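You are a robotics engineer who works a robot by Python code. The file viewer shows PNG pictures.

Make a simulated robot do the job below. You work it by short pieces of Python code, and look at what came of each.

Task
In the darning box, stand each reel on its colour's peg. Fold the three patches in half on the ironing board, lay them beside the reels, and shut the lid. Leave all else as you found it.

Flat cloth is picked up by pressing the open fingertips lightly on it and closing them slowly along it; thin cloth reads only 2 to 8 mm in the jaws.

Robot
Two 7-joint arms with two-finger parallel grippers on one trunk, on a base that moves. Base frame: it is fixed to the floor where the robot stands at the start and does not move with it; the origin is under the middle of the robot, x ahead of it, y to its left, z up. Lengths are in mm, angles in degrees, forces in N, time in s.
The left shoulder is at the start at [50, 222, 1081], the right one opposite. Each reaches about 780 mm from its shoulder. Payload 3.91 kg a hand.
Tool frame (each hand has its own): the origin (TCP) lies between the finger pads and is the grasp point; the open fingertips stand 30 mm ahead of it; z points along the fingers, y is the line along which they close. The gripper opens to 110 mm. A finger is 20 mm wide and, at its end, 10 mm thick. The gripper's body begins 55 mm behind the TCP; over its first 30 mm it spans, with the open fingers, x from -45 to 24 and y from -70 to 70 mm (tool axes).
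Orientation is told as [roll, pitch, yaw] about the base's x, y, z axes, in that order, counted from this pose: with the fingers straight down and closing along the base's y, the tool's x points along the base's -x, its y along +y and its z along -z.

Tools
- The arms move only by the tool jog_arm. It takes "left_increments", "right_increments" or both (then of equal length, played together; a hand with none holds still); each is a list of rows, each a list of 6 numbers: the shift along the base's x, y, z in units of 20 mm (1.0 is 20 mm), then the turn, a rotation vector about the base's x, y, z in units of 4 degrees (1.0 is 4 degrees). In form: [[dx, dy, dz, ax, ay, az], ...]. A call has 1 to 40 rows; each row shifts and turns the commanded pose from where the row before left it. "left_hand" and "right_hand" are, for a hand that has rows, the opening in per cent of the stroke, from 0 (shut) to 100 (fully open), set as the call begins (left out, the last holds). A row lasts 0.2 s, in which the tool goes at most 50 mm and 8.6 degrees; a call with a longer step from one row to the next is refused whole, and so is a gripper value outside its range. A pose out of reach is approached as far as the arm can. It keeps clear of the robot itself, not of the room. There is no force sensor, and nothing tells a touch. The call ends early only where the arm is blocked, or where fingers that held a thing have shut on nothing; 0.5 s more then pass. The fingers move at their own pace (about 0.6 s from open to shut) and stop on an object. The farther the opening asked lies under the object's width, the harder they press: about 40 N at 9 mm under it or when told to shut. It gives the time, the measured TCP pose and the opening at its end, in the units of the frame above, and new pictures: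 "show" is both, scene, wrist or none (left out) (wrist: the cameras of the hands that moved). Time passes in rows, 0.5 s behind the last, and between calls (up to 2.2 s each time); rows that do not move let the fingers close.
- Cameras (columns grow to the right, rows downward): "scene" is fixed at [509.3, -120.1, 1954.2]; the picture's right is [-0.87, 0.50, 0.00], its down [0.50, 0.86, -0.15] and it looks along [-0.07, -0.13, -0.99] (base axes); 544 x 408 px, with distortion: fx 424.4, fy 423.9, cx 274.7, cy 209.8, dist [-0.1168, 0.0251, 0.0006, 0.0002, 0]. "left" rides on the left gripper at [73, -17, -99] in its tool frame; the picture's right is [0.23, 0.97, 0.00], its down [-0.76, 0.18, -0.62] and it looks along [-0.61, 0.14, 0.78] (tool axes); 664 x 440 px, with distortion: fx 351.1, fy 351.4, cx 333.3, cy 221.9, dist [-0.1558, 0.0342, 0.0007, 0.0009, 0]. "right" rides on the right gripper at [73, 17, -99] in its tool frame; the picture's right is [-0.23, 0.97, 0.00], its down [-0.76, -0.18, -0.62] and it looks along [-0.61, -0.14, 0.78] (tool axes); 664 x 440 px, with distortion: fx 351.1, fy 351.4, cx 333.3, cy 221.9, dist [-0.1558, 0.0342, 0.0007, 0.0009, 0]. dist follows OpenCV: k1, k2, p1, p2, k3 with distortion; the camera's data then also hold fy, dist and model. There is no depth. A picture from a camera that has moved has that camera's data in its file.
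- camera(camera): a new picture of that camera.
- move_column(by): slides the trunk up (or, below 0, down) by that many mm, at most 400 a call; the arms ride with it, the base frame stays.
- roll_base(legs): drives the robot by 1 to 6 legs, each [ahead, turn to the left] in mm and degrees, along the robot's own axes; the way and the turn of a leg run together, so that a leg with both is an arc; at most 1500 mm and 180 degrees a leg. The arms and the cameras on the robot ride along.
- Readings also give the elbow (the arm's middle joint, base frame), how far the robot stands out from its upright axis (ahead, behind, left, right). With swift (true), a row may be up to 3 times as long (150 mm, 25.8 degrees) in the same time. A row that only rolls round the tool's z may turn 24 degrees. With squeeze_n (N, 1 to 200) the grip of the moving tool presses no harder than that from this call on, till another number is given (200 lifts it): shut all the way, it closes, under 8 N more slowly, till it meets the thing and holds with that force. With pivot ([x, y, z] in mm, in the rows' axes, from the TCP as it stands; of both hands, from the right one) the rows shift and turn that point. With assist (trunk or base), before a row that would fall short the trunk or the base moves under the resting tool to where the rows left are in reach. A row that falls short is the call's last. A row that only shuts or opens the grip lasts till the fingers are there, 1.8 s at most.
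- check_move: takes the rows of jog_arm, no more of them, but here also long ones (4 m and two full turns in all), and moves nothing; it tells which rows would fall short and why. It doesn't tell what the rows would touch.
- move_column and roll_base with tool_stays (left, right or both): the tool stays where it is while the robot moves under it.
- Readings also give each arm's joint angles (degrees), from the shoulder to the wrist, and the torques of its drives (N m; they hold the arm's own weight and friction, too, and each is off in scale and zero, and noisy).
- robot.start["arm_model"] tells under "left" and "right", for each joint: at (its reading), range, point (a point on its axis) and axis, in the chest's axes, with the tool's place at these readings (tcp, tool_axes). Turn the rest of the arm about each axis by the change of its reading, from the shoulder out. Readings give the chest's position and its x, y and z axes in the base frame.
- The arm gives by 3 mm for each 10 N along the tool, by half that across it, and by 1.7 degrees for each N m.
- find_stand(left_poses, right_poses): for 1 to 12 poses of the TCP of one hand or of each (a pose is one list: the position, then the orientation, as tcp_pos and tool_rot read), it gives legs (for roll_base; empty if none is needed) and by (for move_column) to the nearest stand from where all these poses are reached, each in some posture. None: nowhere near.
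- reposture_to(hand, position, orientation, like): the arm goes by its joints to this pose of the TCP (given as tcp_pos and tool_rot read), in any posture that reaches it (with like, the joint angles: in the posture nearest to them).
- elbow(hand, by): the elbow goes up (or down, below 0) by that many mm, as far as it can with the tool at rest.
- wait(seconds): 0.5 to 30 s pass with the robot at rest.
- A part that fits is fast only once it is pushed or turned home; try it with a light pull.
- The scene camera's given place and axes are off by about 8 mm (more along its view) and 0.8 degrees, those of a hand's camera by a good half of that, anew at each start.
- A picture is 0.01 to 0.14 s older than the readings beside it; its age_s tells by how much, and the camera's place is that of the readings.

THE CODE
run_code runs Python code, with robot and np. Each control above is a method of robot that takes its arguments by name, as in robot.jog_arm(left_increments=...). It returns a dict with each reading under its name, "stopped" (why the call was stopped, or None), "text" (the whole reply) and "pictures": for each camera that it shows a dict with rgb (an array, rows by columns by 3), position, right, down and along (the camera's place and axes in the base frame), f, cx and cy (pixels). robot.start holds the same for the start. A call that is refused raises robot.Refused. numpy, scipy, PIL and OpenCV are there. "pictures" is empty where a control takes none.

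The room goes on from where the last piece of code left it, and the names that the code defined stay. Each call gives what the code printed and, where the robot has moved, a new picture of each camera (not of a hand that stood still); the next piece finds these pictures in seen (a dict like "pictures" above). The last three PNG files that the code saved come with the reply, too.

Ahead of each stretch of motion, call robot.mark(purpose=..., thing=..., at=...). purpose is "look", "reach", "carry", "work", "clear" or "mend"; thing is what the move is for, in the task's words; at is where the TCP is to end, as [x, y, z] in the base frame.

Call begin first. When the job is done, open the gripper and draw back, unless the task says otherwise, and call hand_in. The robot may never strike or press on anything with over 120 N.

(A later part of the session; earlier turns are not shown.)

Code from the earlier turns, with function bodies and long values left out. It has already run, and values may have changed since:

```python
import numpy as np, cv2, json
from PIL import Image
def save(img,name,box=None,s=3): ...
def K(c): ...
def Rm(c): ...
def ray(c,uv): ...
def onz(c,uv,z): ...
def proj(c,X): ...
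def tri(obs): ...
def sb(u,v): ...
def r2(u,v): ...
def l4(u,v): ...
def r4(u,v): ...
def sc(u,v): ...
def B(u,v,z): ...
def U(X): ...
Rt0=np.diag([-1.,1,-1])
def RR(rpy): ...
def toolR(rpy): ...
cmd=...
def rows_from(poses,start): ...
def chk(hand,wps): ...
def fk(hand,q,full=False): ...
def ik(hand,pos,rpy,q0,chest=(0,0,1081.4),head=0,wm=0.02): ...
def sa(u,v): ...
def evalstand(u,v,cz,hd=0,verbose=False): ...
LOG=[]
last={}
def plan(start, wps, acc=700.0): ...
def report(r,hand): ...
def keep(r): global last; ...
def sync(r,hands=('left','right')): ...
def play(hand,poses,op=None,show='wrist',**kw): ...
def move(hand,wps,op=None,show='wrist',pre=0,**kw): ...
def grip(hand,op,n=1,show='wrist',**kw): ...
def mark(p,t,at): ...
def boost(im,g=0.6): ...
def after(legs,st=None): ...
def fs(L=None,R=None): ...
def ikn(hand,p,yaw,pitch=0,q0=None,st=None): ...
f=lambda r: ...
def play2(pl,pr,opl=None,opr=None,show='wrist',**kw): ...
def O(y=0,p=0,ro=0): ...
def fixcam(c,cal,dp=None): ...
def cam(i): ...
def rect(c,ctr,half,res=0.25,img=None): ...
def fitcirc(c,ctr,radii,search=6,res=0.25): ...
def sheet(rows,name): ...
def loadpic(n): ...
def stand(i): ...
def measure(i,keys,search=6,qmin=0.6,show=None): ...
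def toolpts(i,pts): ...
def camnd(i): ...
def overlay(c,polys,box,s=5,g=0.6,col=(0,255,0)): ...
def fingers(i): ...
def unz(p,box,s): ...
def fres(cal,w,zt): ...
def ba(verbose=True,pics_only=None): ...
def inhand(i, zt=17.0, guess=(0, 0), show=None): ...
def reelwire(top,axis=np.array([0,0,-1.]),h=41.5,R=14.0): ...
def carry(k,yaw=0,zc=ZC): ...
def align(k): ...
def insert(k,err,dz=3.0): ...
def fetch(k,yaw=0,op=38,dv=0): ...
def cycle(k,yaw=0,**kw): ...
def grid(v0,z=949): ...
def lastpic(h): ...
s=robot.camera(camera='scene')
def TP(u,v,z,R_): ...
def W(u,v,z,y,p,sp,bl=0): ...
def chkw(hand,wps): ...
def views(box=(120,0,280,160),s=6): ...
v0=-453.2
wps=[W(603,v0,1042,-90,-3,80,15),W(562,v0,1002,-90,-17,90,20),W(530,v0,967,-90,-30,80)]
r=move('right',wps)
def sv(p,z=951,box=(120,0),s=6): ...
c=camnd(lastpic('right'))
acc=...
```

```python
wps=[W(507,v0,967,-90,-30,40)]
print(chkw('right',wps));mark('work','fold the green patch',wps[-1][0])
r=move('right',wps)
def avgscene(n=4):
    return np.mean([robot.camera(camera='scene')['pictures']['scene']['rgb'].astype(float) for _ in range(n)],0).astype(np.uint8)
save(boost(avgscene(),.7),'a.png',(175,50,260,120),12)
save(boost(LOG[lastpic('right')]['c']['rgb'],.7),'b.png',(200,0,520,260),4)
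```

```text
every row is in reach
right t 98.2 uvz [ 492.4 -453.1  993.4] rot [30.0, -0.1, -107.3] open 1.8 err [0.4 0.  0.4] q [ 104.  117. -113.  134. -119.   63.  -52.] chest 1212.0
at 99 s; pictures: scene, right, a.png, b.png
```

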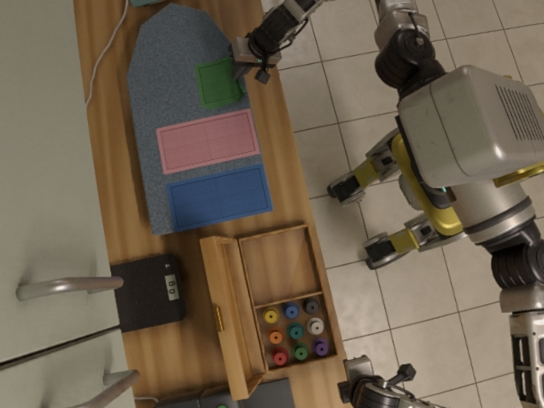

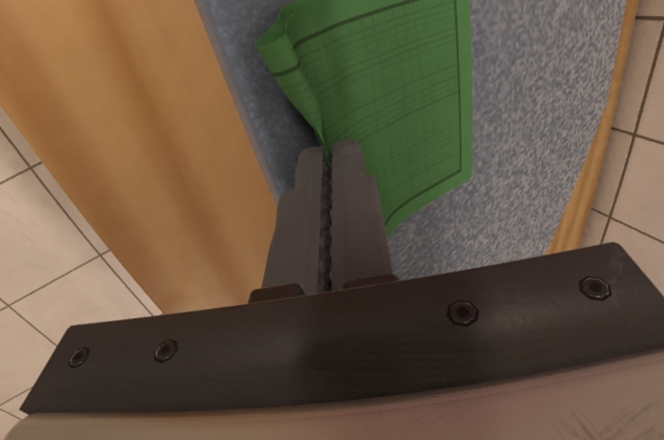

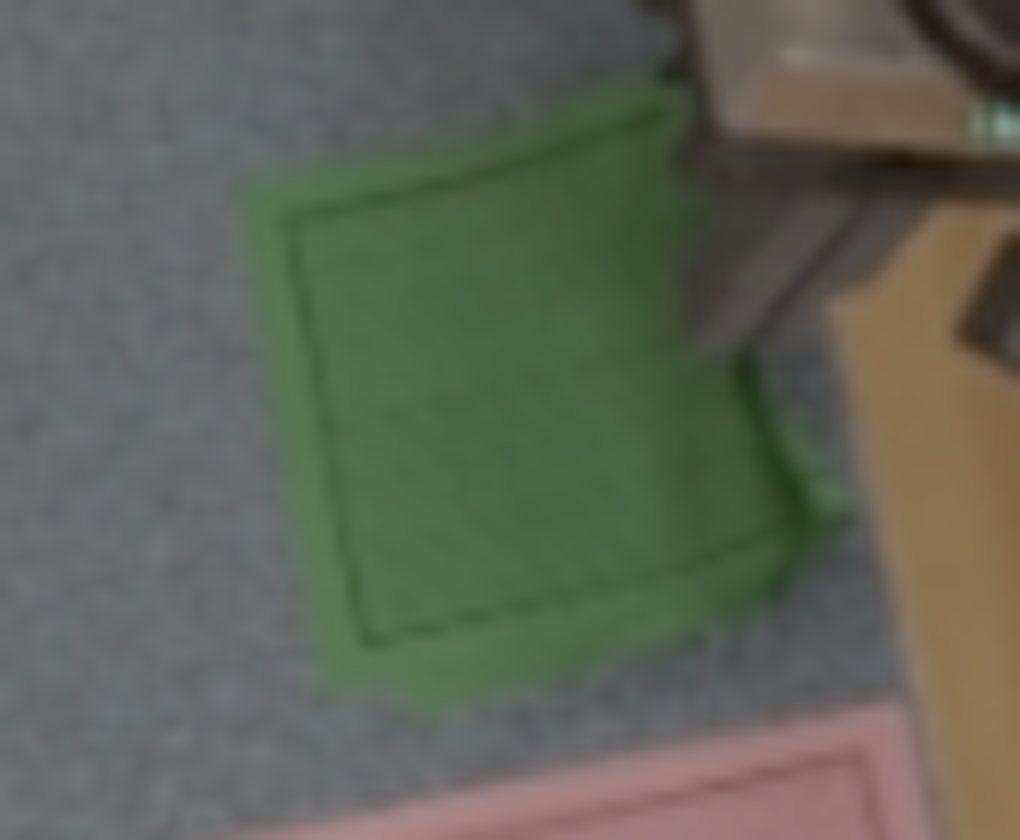

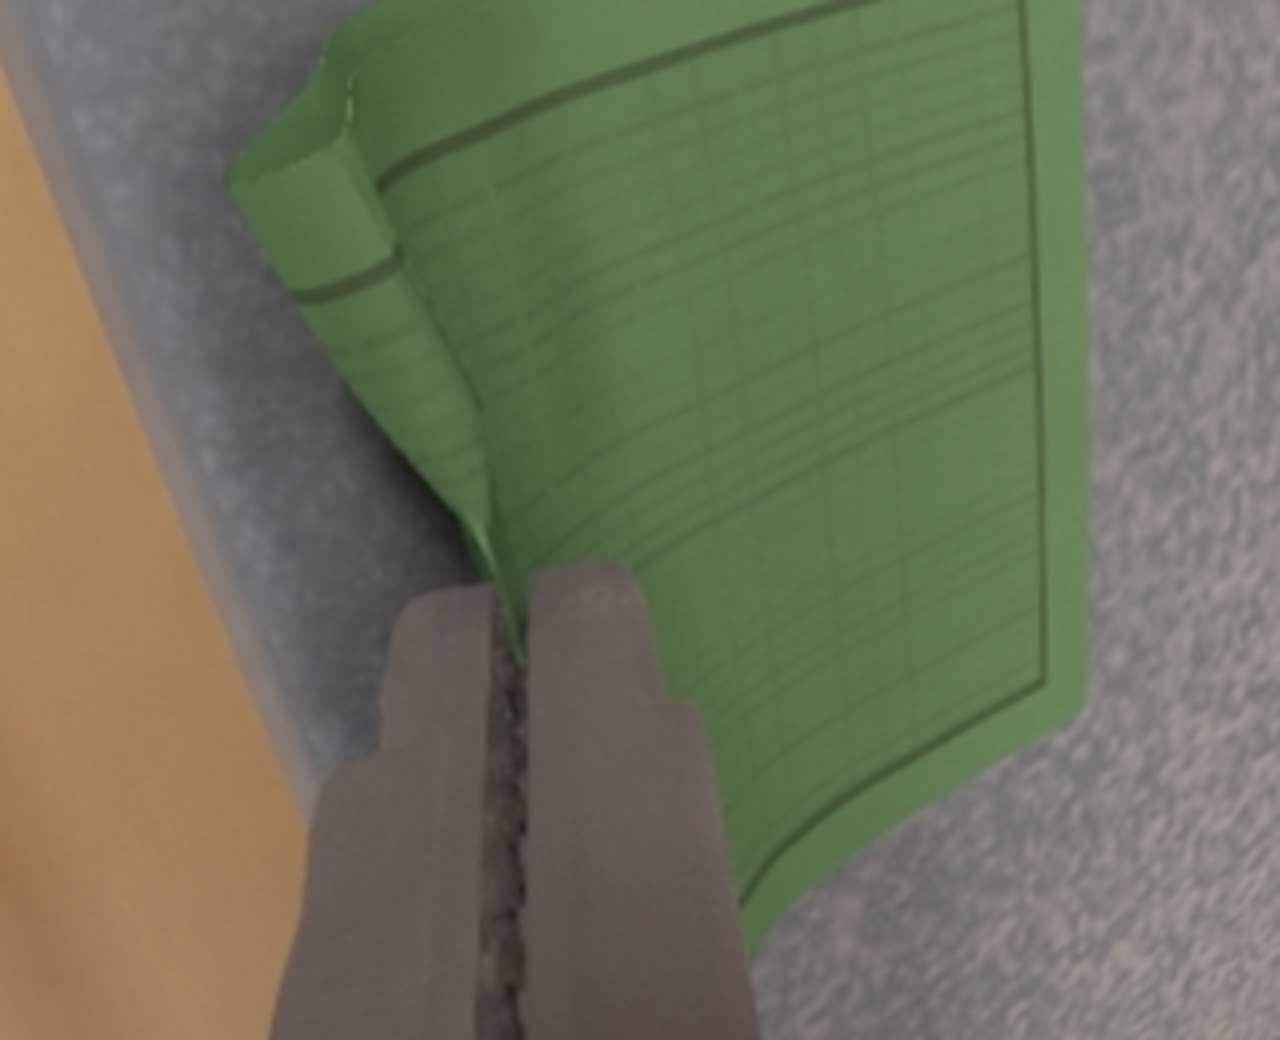

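```python
mark('clear','green patch',TP(490,v0,1000,O(-90,-25)))
r=grip('right',26,show='none')
v1=-308.5
mark('reach','pink patch',B(609.5,v1,992))
wps=[W(488,v0,1000,-90,-27,90,15),W(560,-375,1030,-90,-10,170)]
r=move('right',wps,op=46)
save(boost(avgscene(),.7),'a.png',(175,50,260,120),12)
save(boost(LOG[lastpic('right')]['c']['rgb'],.7),'b.png',(0,0,664,330),2)
```

```text
right t 99.5 uvz [ 492.5 -453.1  993.3] rot [30.0, -0.1, -107.4] open 25.9 err [ 0.5 -0.1  0.3] q [ 104.  117. -113.  134. -119.   63.  -52.] chest 1212.0  
right t 101.5 uvz [ 554.6 -374.  1060. ] rot [10.2, 0.1, -107.4] open 45.8 err [0.1 1.  0.5] q [104.  84. -98. 116. -93.  88. -43.] chest 1212.0
at 101 s; pictures: scene, right, a.png, b.png
```

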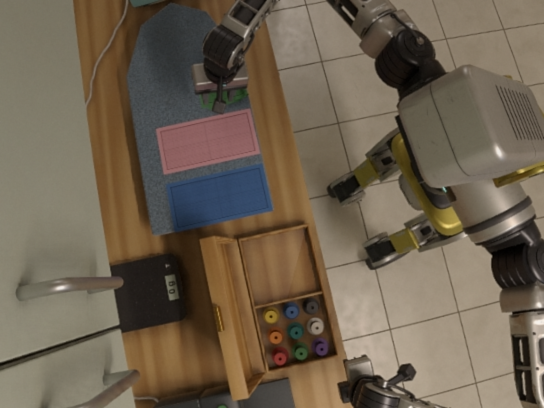

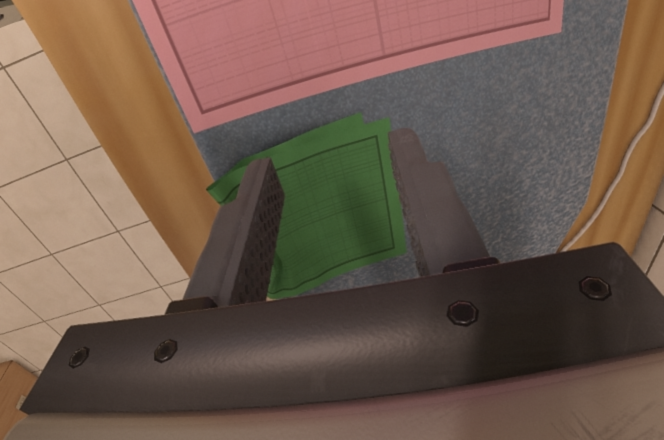

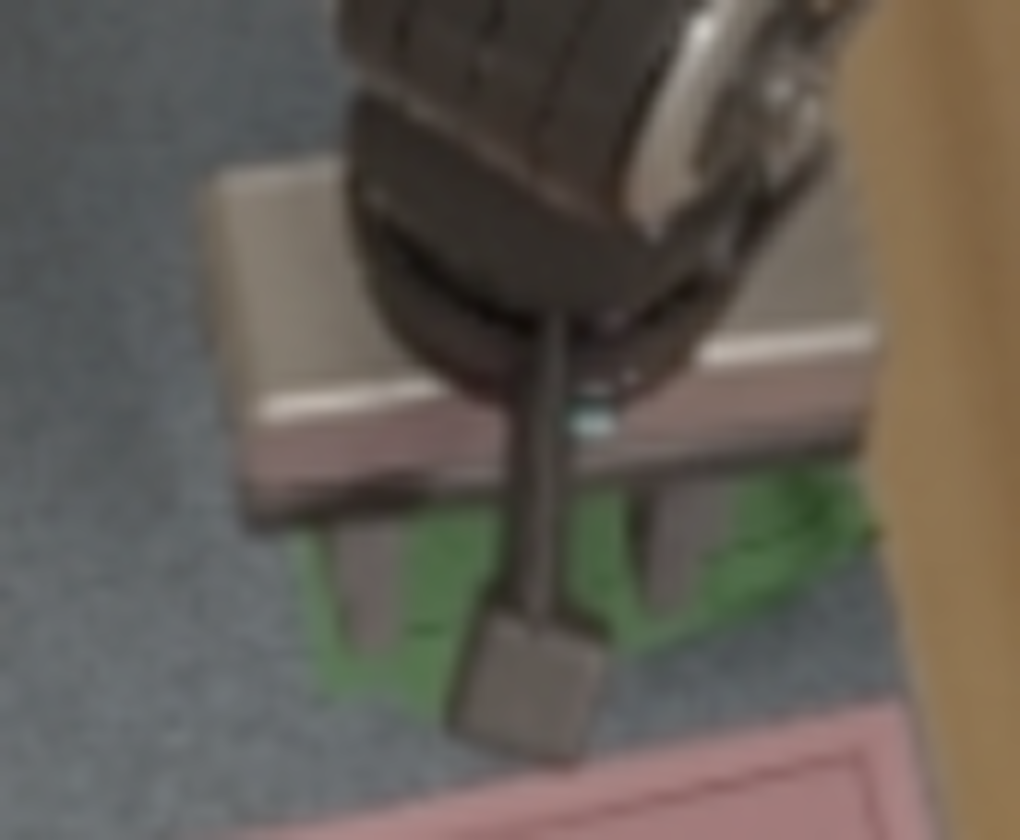

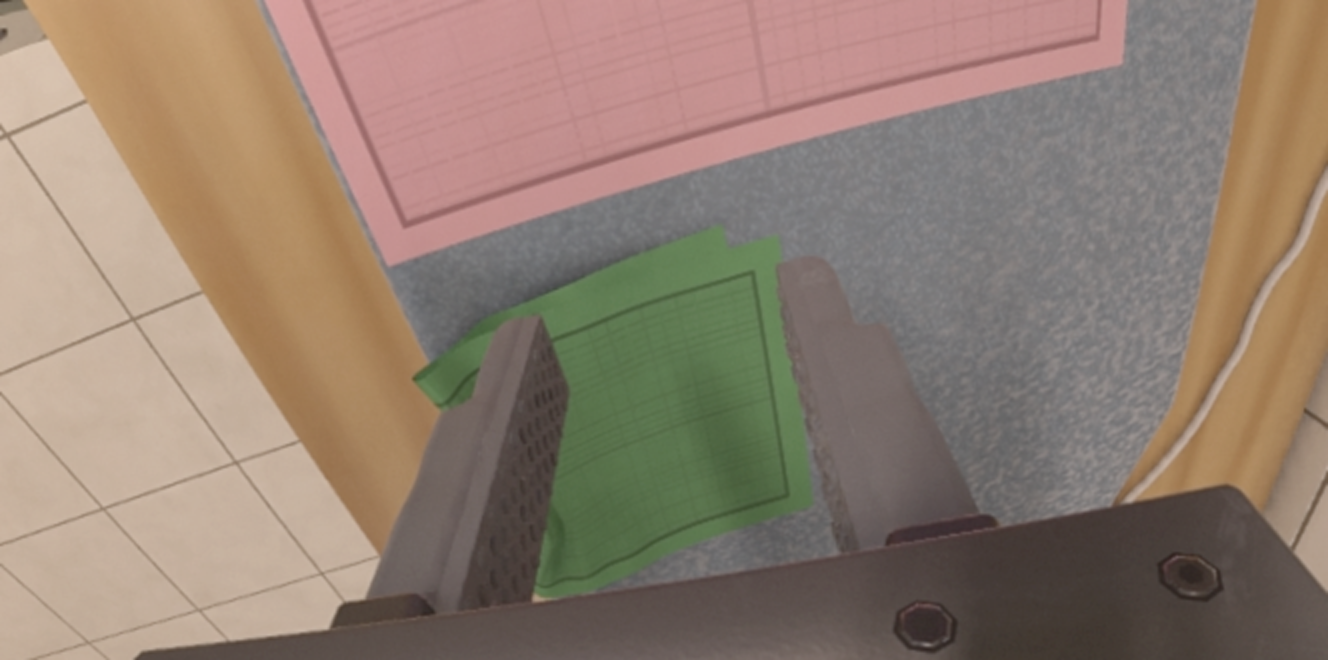

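```python
def topview(i,ctr,half,res=0.25,g=0.7):
    im=np.clip(rect(camnd(i),ctr,half,res),0,255).astype(np.uint8);im=boost(im,g).copy();hu,hv=half
    for u in np.arange(np.ceil((ctr[0]-hu)/20)*20,ctr[0]+hu,20):
        y=int((ctr[0]+hu-u)/res);cv2.line(im,(0,y),(12,y),(255,255,0),1);cv2.putText(im,str(int(u)),(14,y+4),0,0.4,(255,255,0),1)
    for v in np.arange(np.ceil((ctr[1]-hv)/20)*20,ctr[1]+hv,20):
        x=int((ctr[1]+hv-v)/res);cv2.line(im,(x,0),(x,12),(255,255,0),1);cv2.putText(im,str(int(v)),(x-14,24),0,0.4,(255,255,0),1)
    return im
iG=lastpic('right')
mark('reach','pink patch',B(615.5,v1,981))
r=move('right',[(B(615.5,v1,1005),O(-90),170,15),(B(615.5,v1,981),O(-90),45)])
Image.fromarray(topview(iG,(550,-450,950),(90,90),0.2)).save('a.png')
save(boost(avgscene(),.7),'b.png',(175,50,260,120),12)
save(boost(LOG[lastpic('right')]['c']['rgb'],.7),'c.png',(0,0,664,400),2)
```

```text
right t 103.1 uvz [ 615.7 -308.1  982.8] rot [0.0, 0.0, -107.5] open 45.8 err [0.3 0.4 1.8] q [  96.   61. -105.   93.  -88.   80.  -43.] chest 1211.7
at 103 s; pictures: scene, right, a.png, b.png, c.png
```

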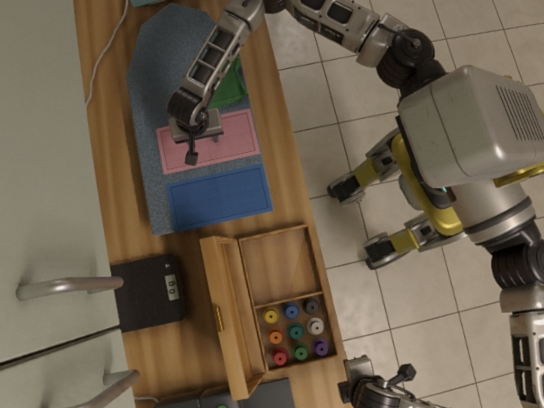

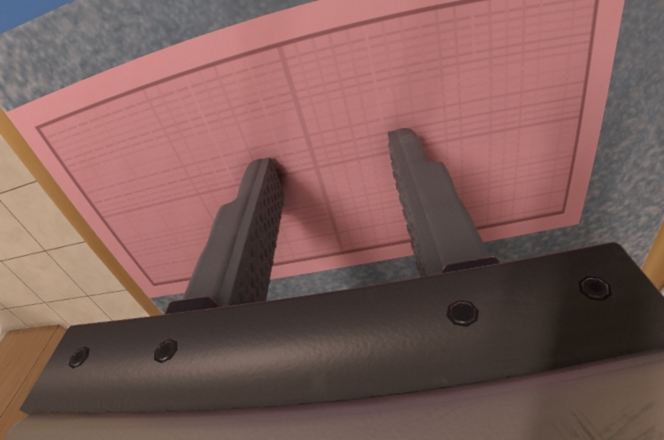

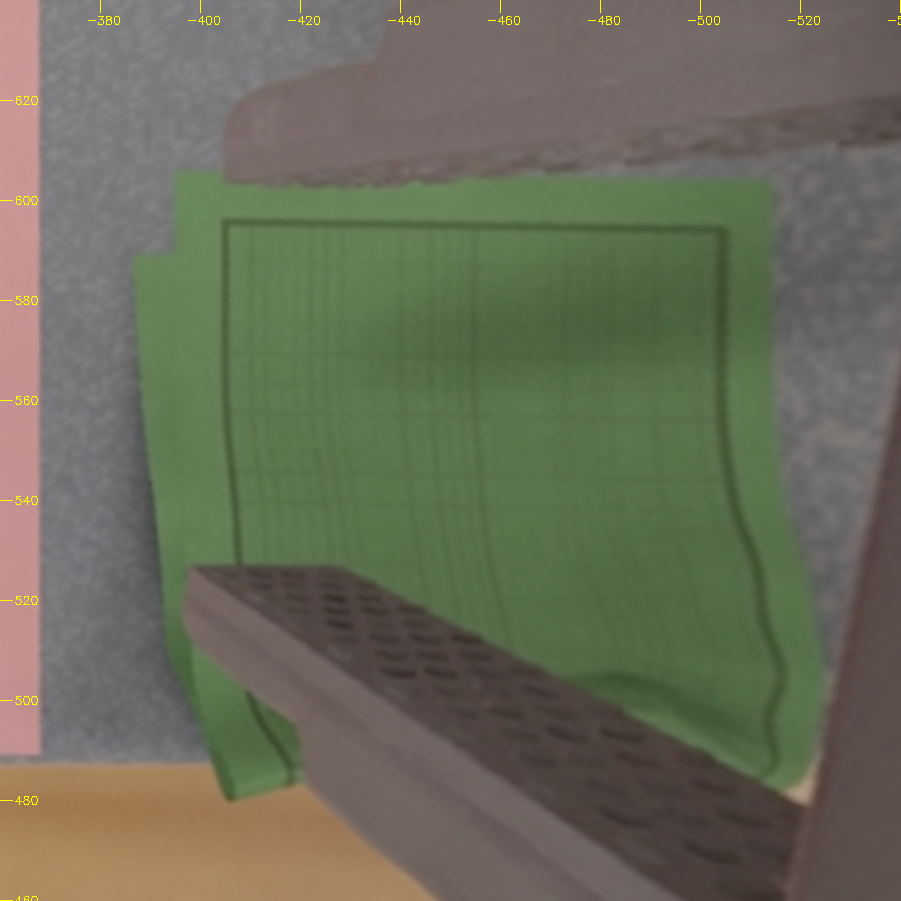

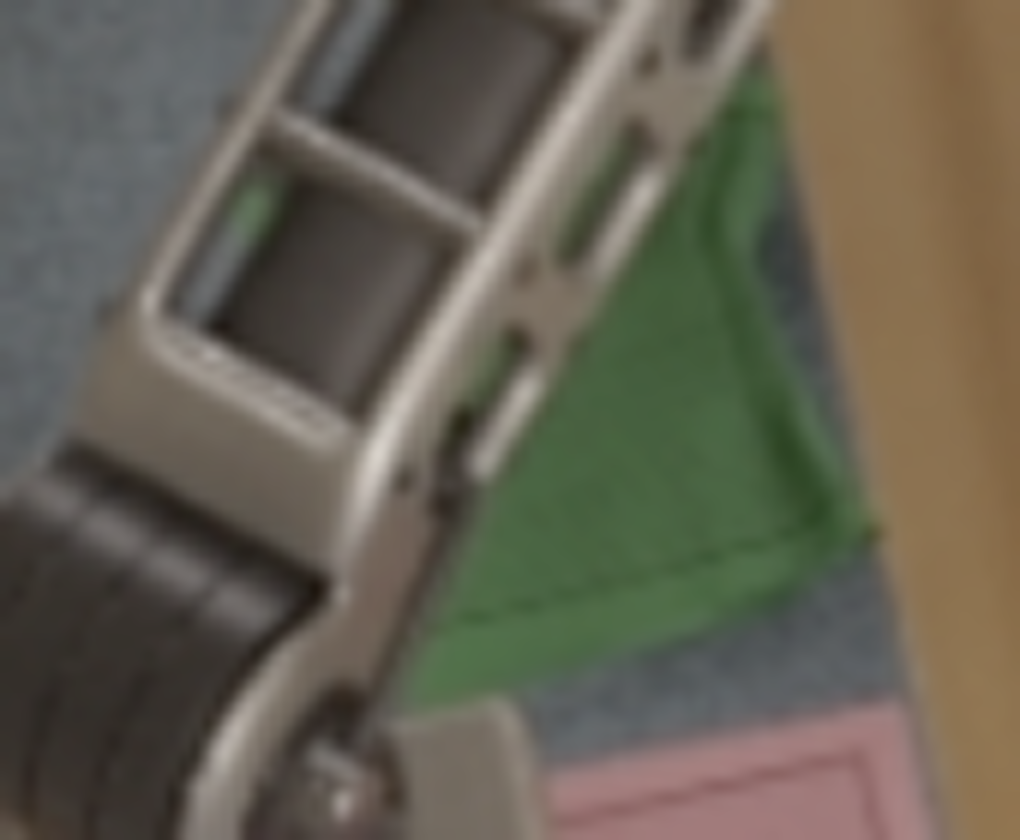

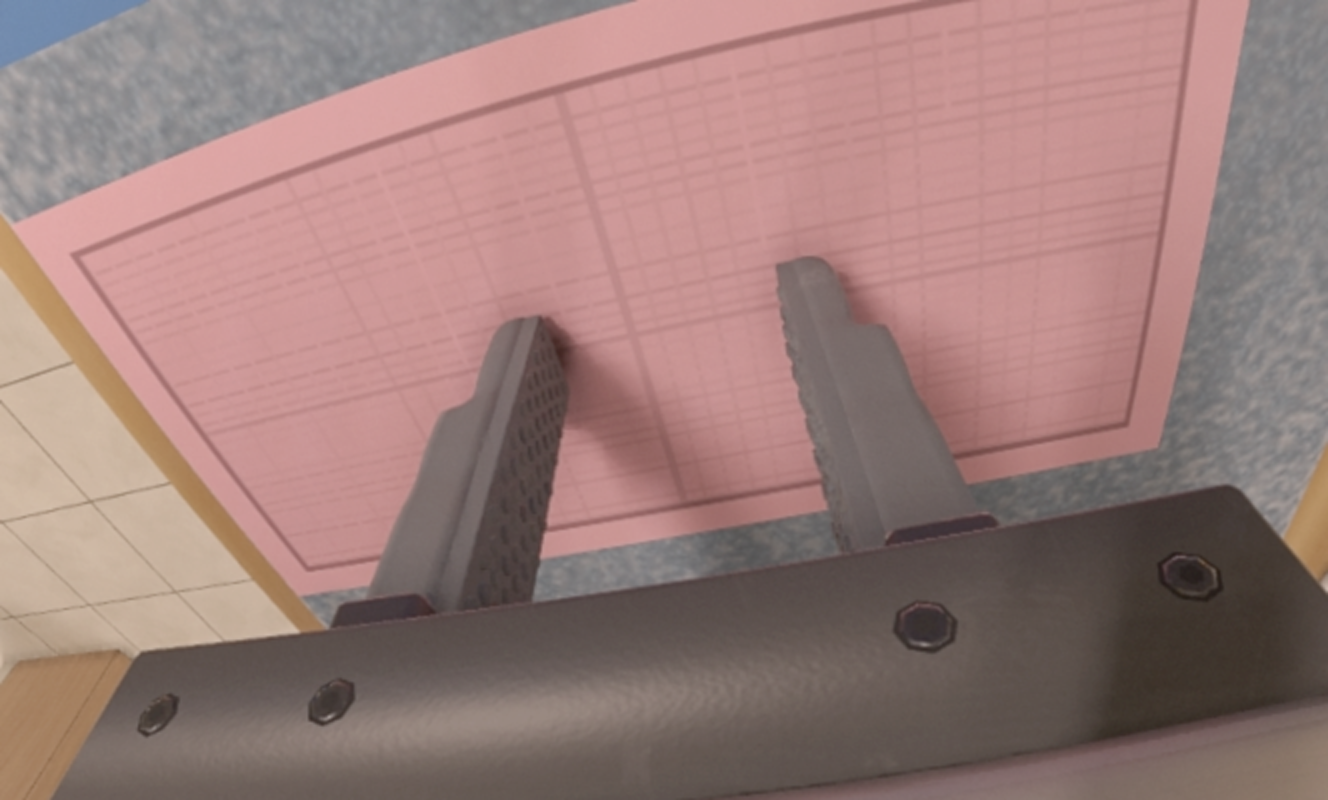

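```python
sx=lambda p:unz(p,(175,50),12)
for a,b in (((413,378),(877,535)),((723,226),(420,715)),((778,237),(325,690))):
    X,e=tri([(camnd(iG),r2(*a)),(cam(0),sx(b))]);print(U(X),np.round(e,1))
for z in (950,960,970,980): print(z,U(onz(cam(0),sx((755,270)),z)),U(onz(cam(0),sx((770,80)),z)),U(onz(camnd(iG),r2(558,535),z)),U(onz(camnd(iG),r2(540,590),z)))
for tip,pt in (((590,-308,962),-50),((570,-308,962),-50),((550,-308,962),-50),((570,-163,962),-55),((590,-308,962),-55)):
    R_=O(-90,pt);q,e,m=ik('right',TP(*tip,R_),R_.as_euler('xyz',degrees=True),np.array(last['right_joint angles']),chest=last['chest position'],head=last['robot x, y, heading'][2]);print(tip,pt,q.round(),round(e,1),round(m))
R_=O(-90,0);print(ik('right',TP(720,-308,1056,R_),R_.as_euler('xyz',degrees=True),np.array(last['right_joint angles']),chest=last['chest position'],head=last['robot x, y, heading'][2]))
```

```text
[ 487.7 -395.3  970.7] [0.1 0.1]
[ 587.1 -381.9  961.6] [0.6 0.6]
[ 606.2 -396.6  948.6] [0.1 0.1]
950 [ 499.9 -469.   950. ] [ 488.1 -511.7  950. ] [ 501.9 -489.2  950. ] [ 484.6 -516.   950. ]
960 [ 500.1 -464.   960. ] [ 488.4 -506.2  960. ] [ 504.4 -480.2  960. ] [ 488.  -505.7  960. ]
970 [ 500.3 -458.9  970. ] [ 488.7 -500.7  970. ] [ 507.  -471.2  970. ] [ 491.4 -495.4  970. ]
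980 [ 500.5 -453.8  980. ] [ 489.  -495.2  980. ] [ 509.5 -462.3  980. ] [ 494.7 -485.1  980. ]
(590, -308, 962) -50 [  33.   79.  -57.  135. -163.   69.   -6.] 0.1 1
(570, -308, 962) -50 [  13.   78.  -37.  139. -164.   71.   -9.] 3.0 0
(550, -308, 962) -50 [  -3.   76.  -21.  143. -164.   73.  -11.] 7.0 0
(570, -163, 962) -55 [  96.   39. -126.  132. -159.   90.   34.] 0.1 5
(590, -308, 962) -55 [   2.   72.  -22.  136. -164.   69.  -17.] 15.8 0
(array([ 104.1,   41.7, -104.9,   54.8,  -78.3,   91.6,  -63.4]), np.float64(0.008959439145122138), np.float64(23.401564838724042))
at 103 s; pictures: none, as the robot has not moved
```

```python
mark('reach','pink patch',B(615.5,v1,981))
r=grip('right',0,squeeze_n=20)
c=camnd(lastpic('right'));Image.fromarray(topview(lastpic('right'),(612,v1,949),(125,75),0.3)).save('c.png')
assert 0.8<r['right_opening']<8
up=[W(618,v1,980,-90,0,90,20),W(692,v1,1057,-90,0,110)]
down=[W(657,v1,1047,-90,-4,85,15),W(610,v1,1000,-90,-22,100,20),W(580,v1,966,-90,-38,90,8),W(567,v1,963,-90,-40,60)]
ps=plan(cmd['right'],up);ps+=plan(ps[-1],down);print(len(ps))
print(robot.check_move(right_increments=rows_from(ps,cmd['right']))['text'])
```

```text
right t 105.9 uvz [ 615.7 -307.9  982.8] rot [0.3, 0.1, -107.0] open 1.8 err [0.4 0.5 1.8] q [  96.   61. -105.   94.  -88.   80.  -44.] chest 1211.6  
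22
every row is in reach
at 106 s; pictures: scene, right, c.png
```

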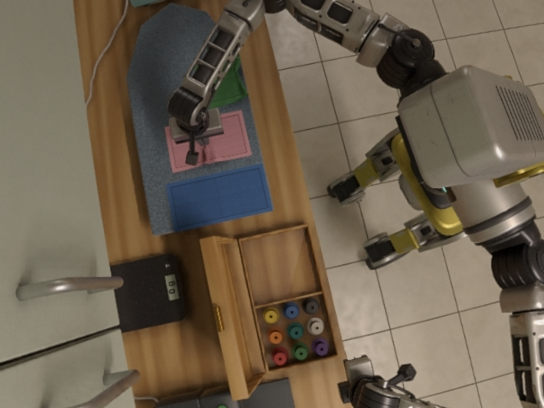

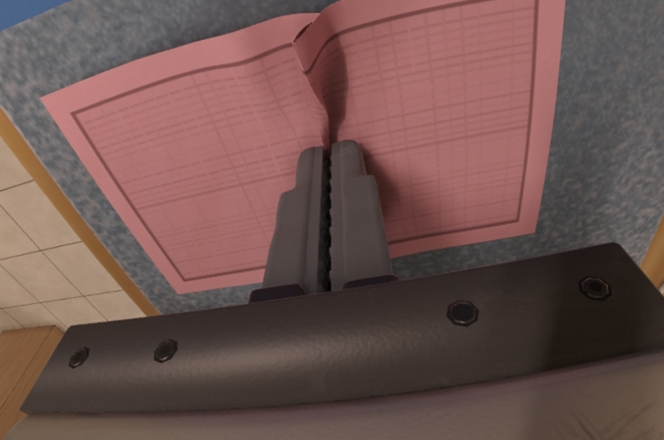

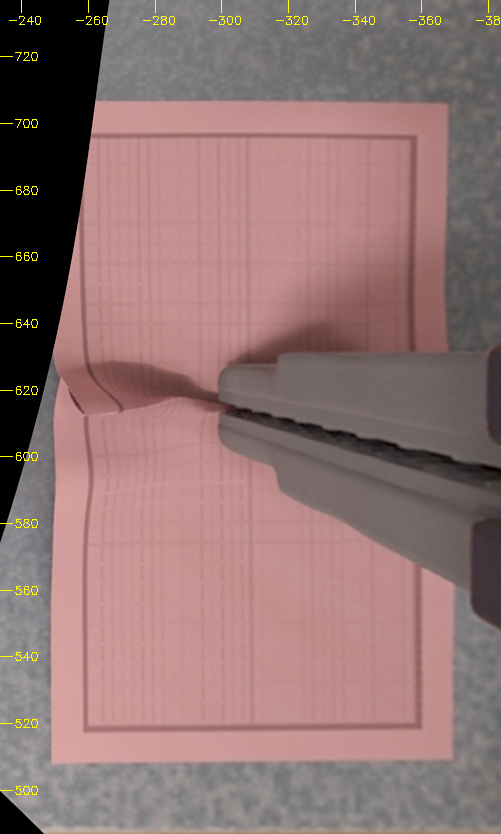

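```python
mark('work','fold the pink patch',ps[-1][0])
r=play('right',ps)
save(boost(avgscene(),.8),'a.png',(150,95,260,190),10)
save(boost(LOG[lastpic('right')]['c']['rgb'],.8),'b.png',(200,0,520,260),4)
```

```text
right t 110.9 uvz [ 548.2 -308.   985.5] rot [40.0, -0.2, -107.4] open 1.8 err [ 0.6  0.3 -0.5] q [  90.   82. -111.  137. -147.   68.   -5.] chest 1212.5
at 111 s; pictures: scene, right, a.png, b.png
```

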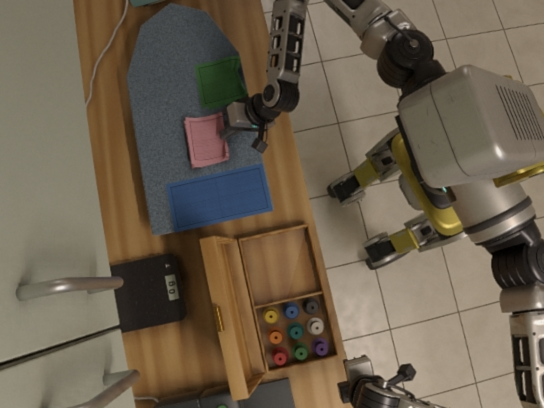

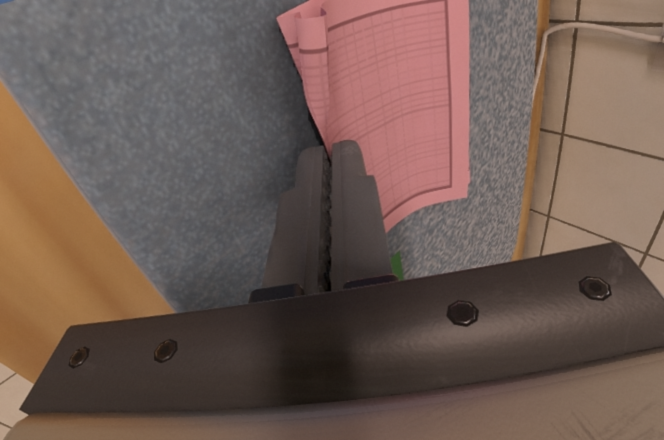

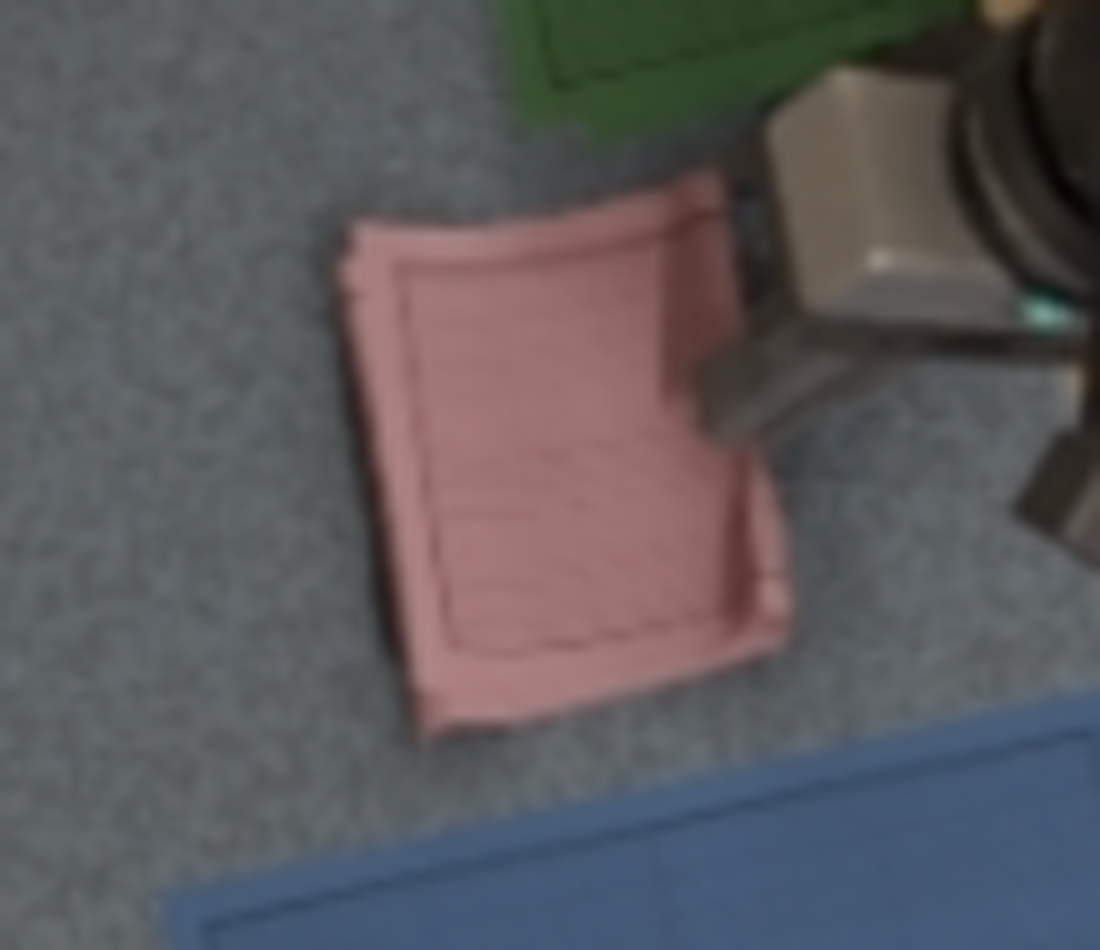

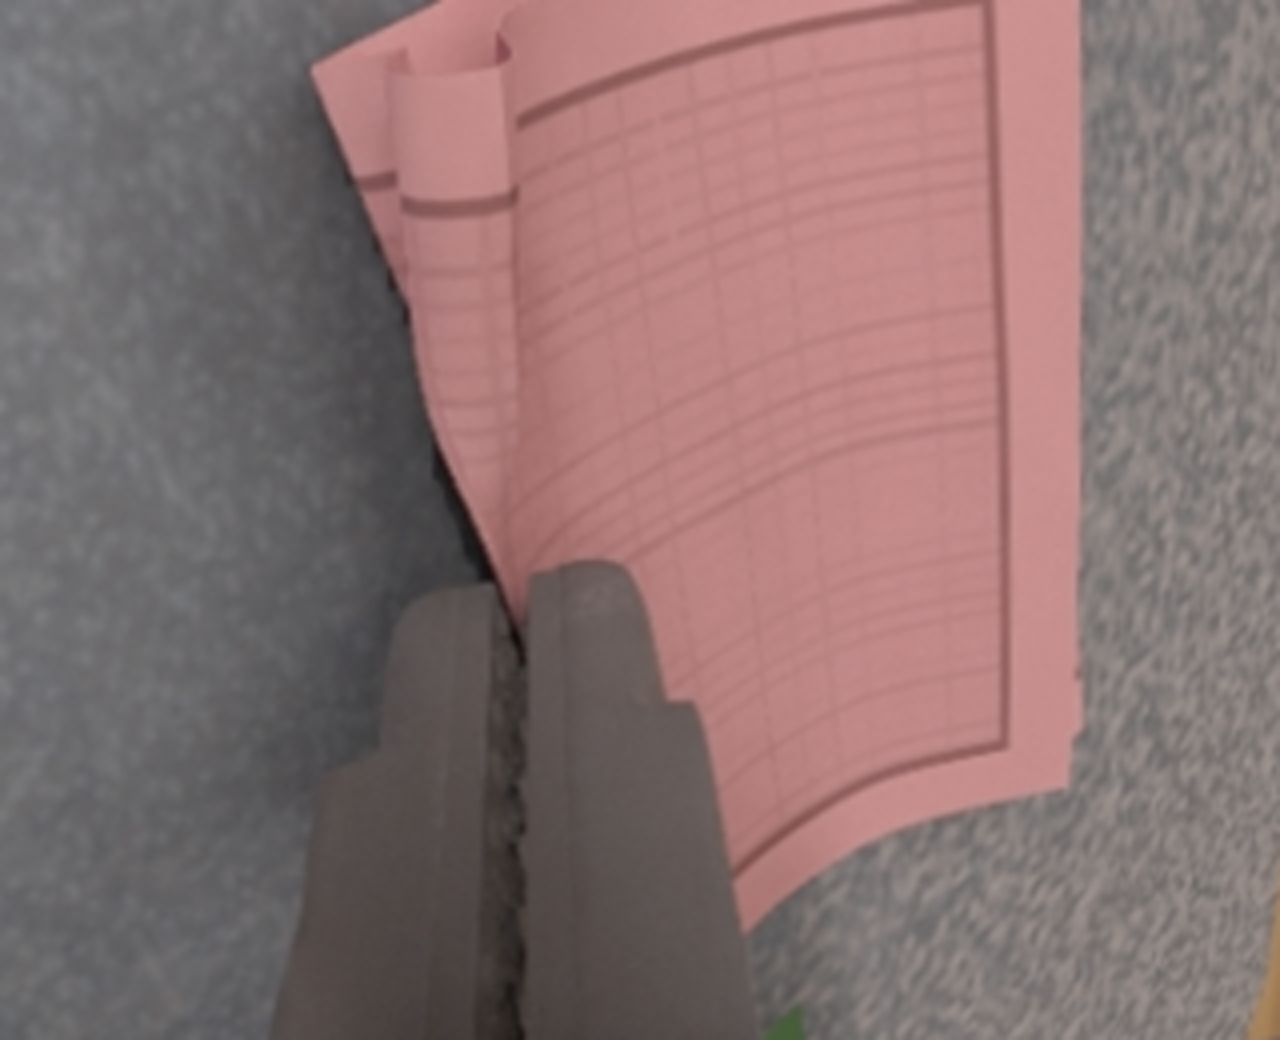

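```python
iP=lastpic('right');sy=lambda p:unz(p,(150,95),10);wy=lambda p:unz(p,(200,0),4)
for a,b in (((1068,787),(355,222)),((1005,745),(398,265)),((313,70),(788,645)),((1082,728),(338,262))):
    X,e=tri([(camnd(iP),wy(a)),(cam(0),sy(b))]);print(U(X),np.round(e,1))
for p in ((425,738),(720,172),(452,650)): print([U(onz(cam(0),sy(p),z)).round().tolist() for z in (950,970)])
acc=np.mean([robot.camera(camera='right')['pictures']['right']['rgb'].astype(float) for _ in range(4)],0).astype(np.uint8)
save(boost(acc,.8),'a.png',(260,0,360,110),10);save(boost(acc,.8),'b.png',(390,130,500,240),9)
lc=robot.camera(camera='left')['pictures']['left'];print(proj(lc,B(610,-308,960)))
```

```text
[ 648.7 -371.3  970.5] [0.4 0.4]
[ 640.9 -360.5  965. ] [0. 0.]
[ 567.3 -249.4  953.3] [0.8 0.8]
[ 654.4 -363.3  969.3] [0.5 0.5]
[[658.0, -246.0, 950.0], [655.0, -240.0, 970.0]]
[[560.0, -373.0, 950.0], [559.0, -364.0, 970.0]]
[[648.0, -266.0, 950.0], [645.0, -260.0, 970.0]]
[-1157.9   207.4]
at 115 s; pictures: a.png, b.png
```

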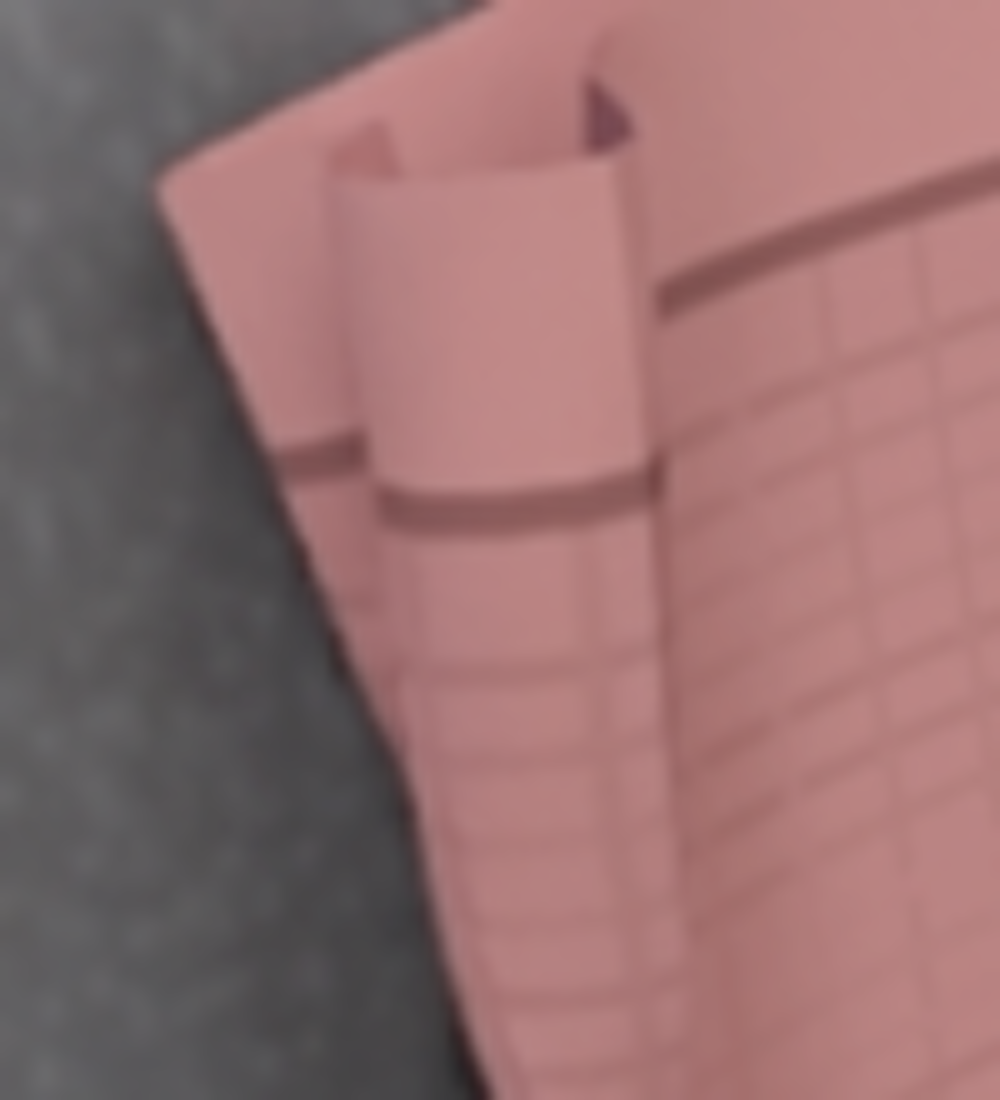

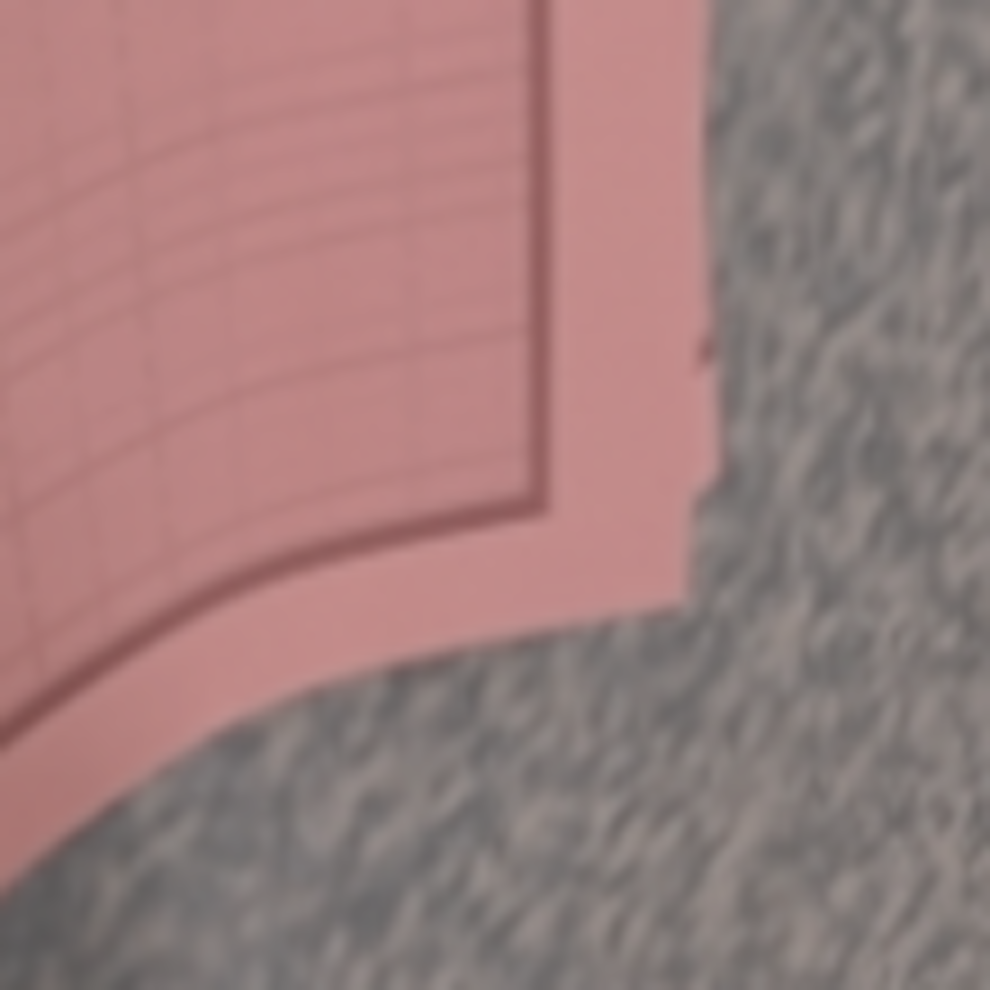

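```python
wps=[W(532,v1,963,-90,-33,45)]
print(chkw('right',wps));mark('work','fold the pink patch',wps[-1][0])
r=move('right',wps)
save(boost(avgscene(),.8),'a.png',(160,95,270,190),10)
save(boost(LOG[lastpic('right')]['c']['rgb'],.8),'b.png',(200,0,520,260),4)
```

```text
every row is in reach
right t 118.4 uvz [ 516.1 -307.9  987.6] rot [33.2, 0.1, -107.3] open 1.8 err [ 0.6  0.5 -0.6] q [  91.   84. -109.  141. -137.   71.   -8.] chest 1212.5
at 119 s; pictures: scene, right, a.png, b.png
```

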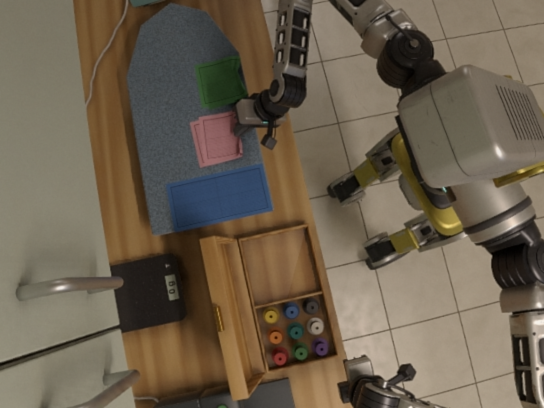

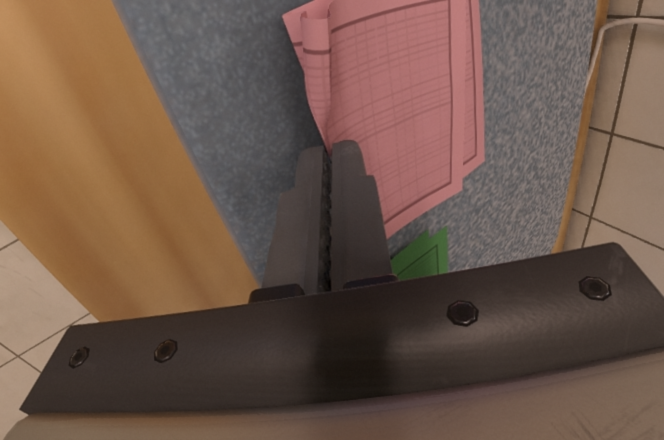

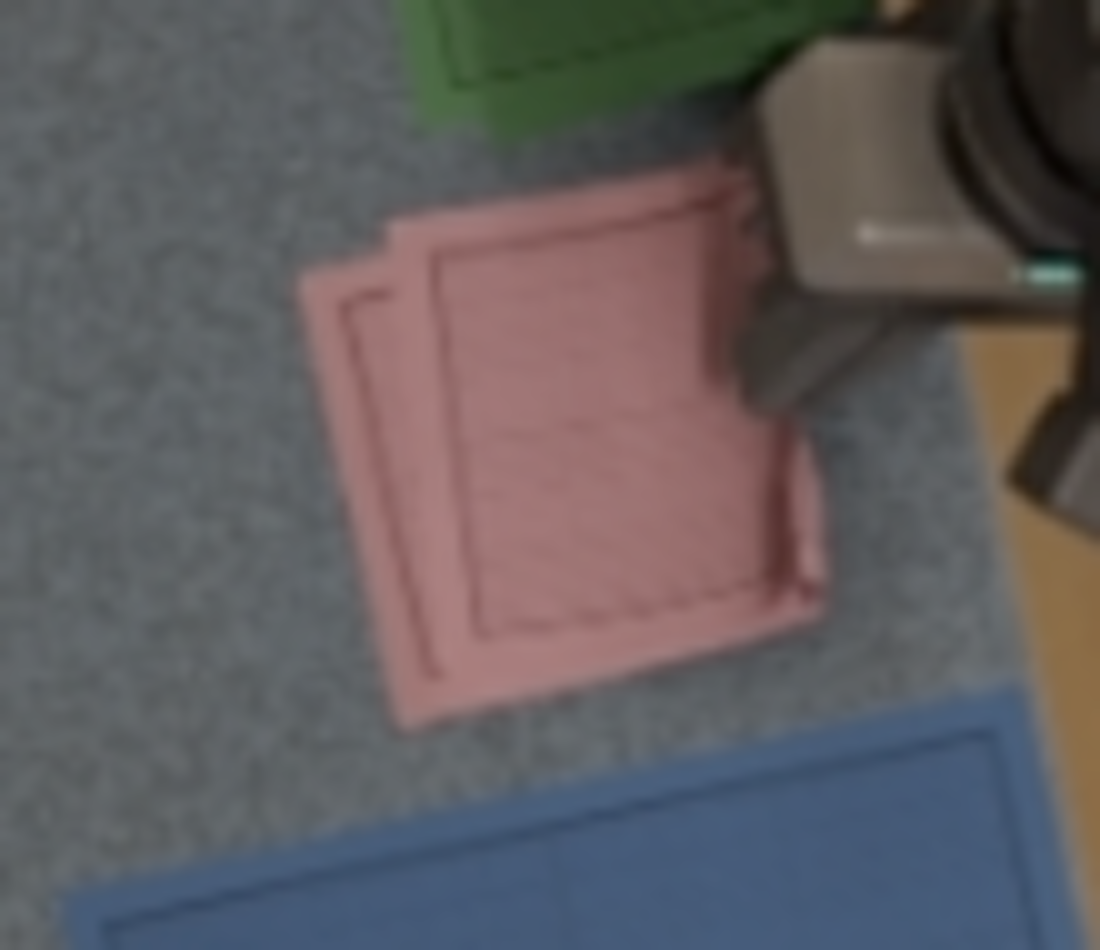

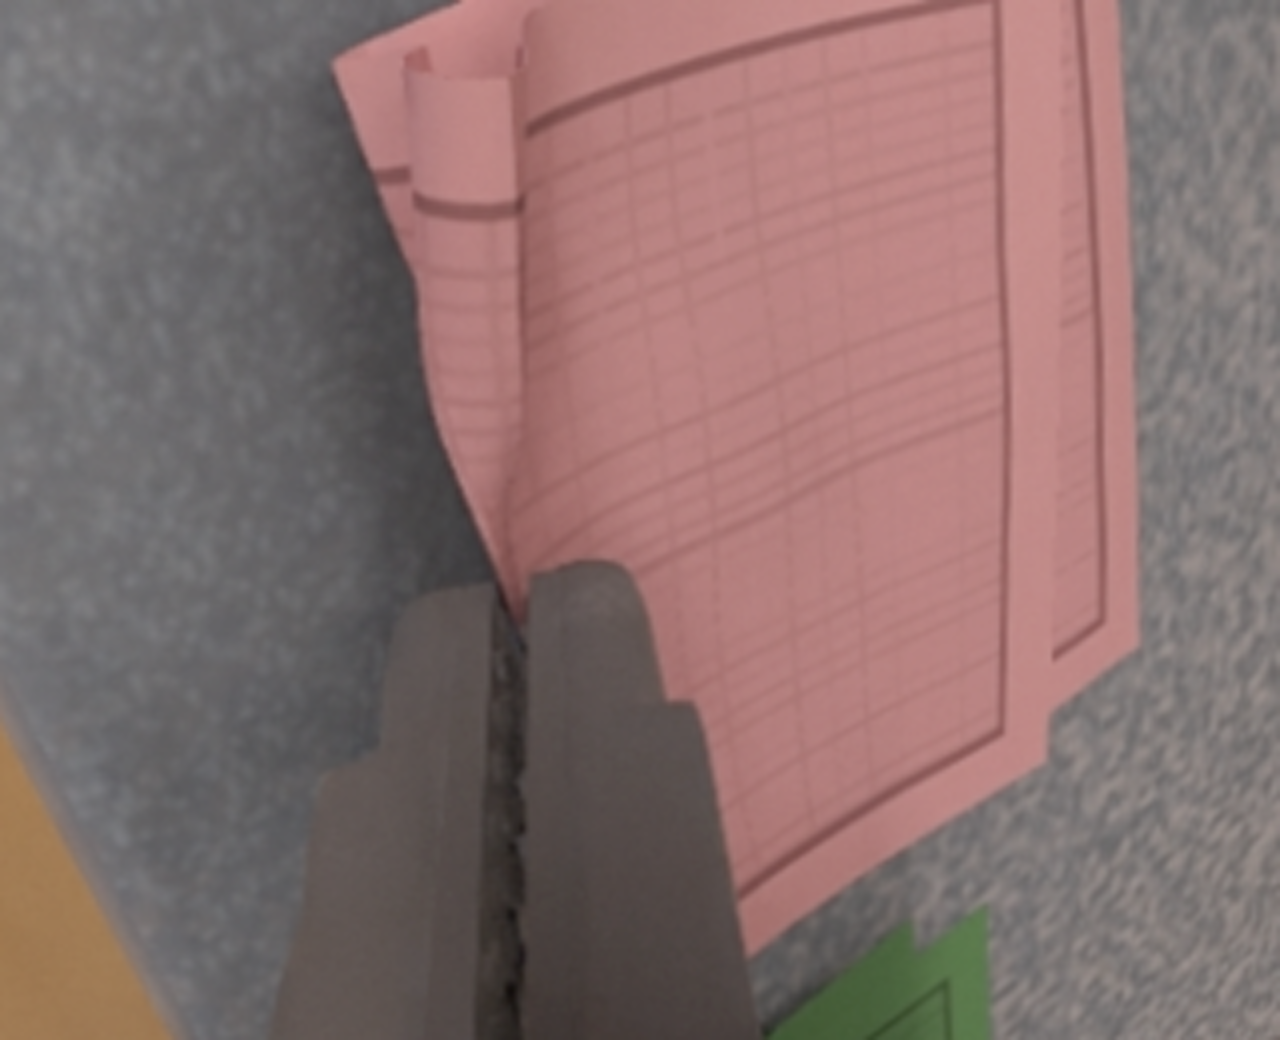

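```python
iP2=lastpic('right')
X,e=tri([(camnd(iG),r2(723,226)),(camnd(iP2),wy((910,925)))]);print('green lower corner',U(X),e)
X,e=tri([(camnd(iG),r2(778,237)),(camnd(iP2),wy((988,905)))]);print('green upper corner',U(X),e)
wps=[W(548,v1,963,-90,-36,35)]
mark('work','fold the pink patch',wps[-1][0])
r=move('right',wps)
save(boost(avgscene(),.8),'a.png',(160,95,270,190),10)
save(boost(LOG[lastpic('right')]['c']['rgb'],.8),'b.png',(200,0,520,260),4)
```

```text
green lower corner [ 589.1 -387.   950.7] [0.15197240450223753, 0.15197240450234034]
green upper corner [ 606.1 -395.2  950.3] [0.5431284120723849, 0.5431284120723657]
right t 120.1 uvz [ 530.6 -308.   987. ] rot [35.9, -0.1, -107.2] open 1.8 err [ 0.4  0.4 -0.3] q [  90.   83. -109.  139. -141.   70.   -8.] chest 1212.5
at 121 s; pictures: scene, right, a.png, b.png
```

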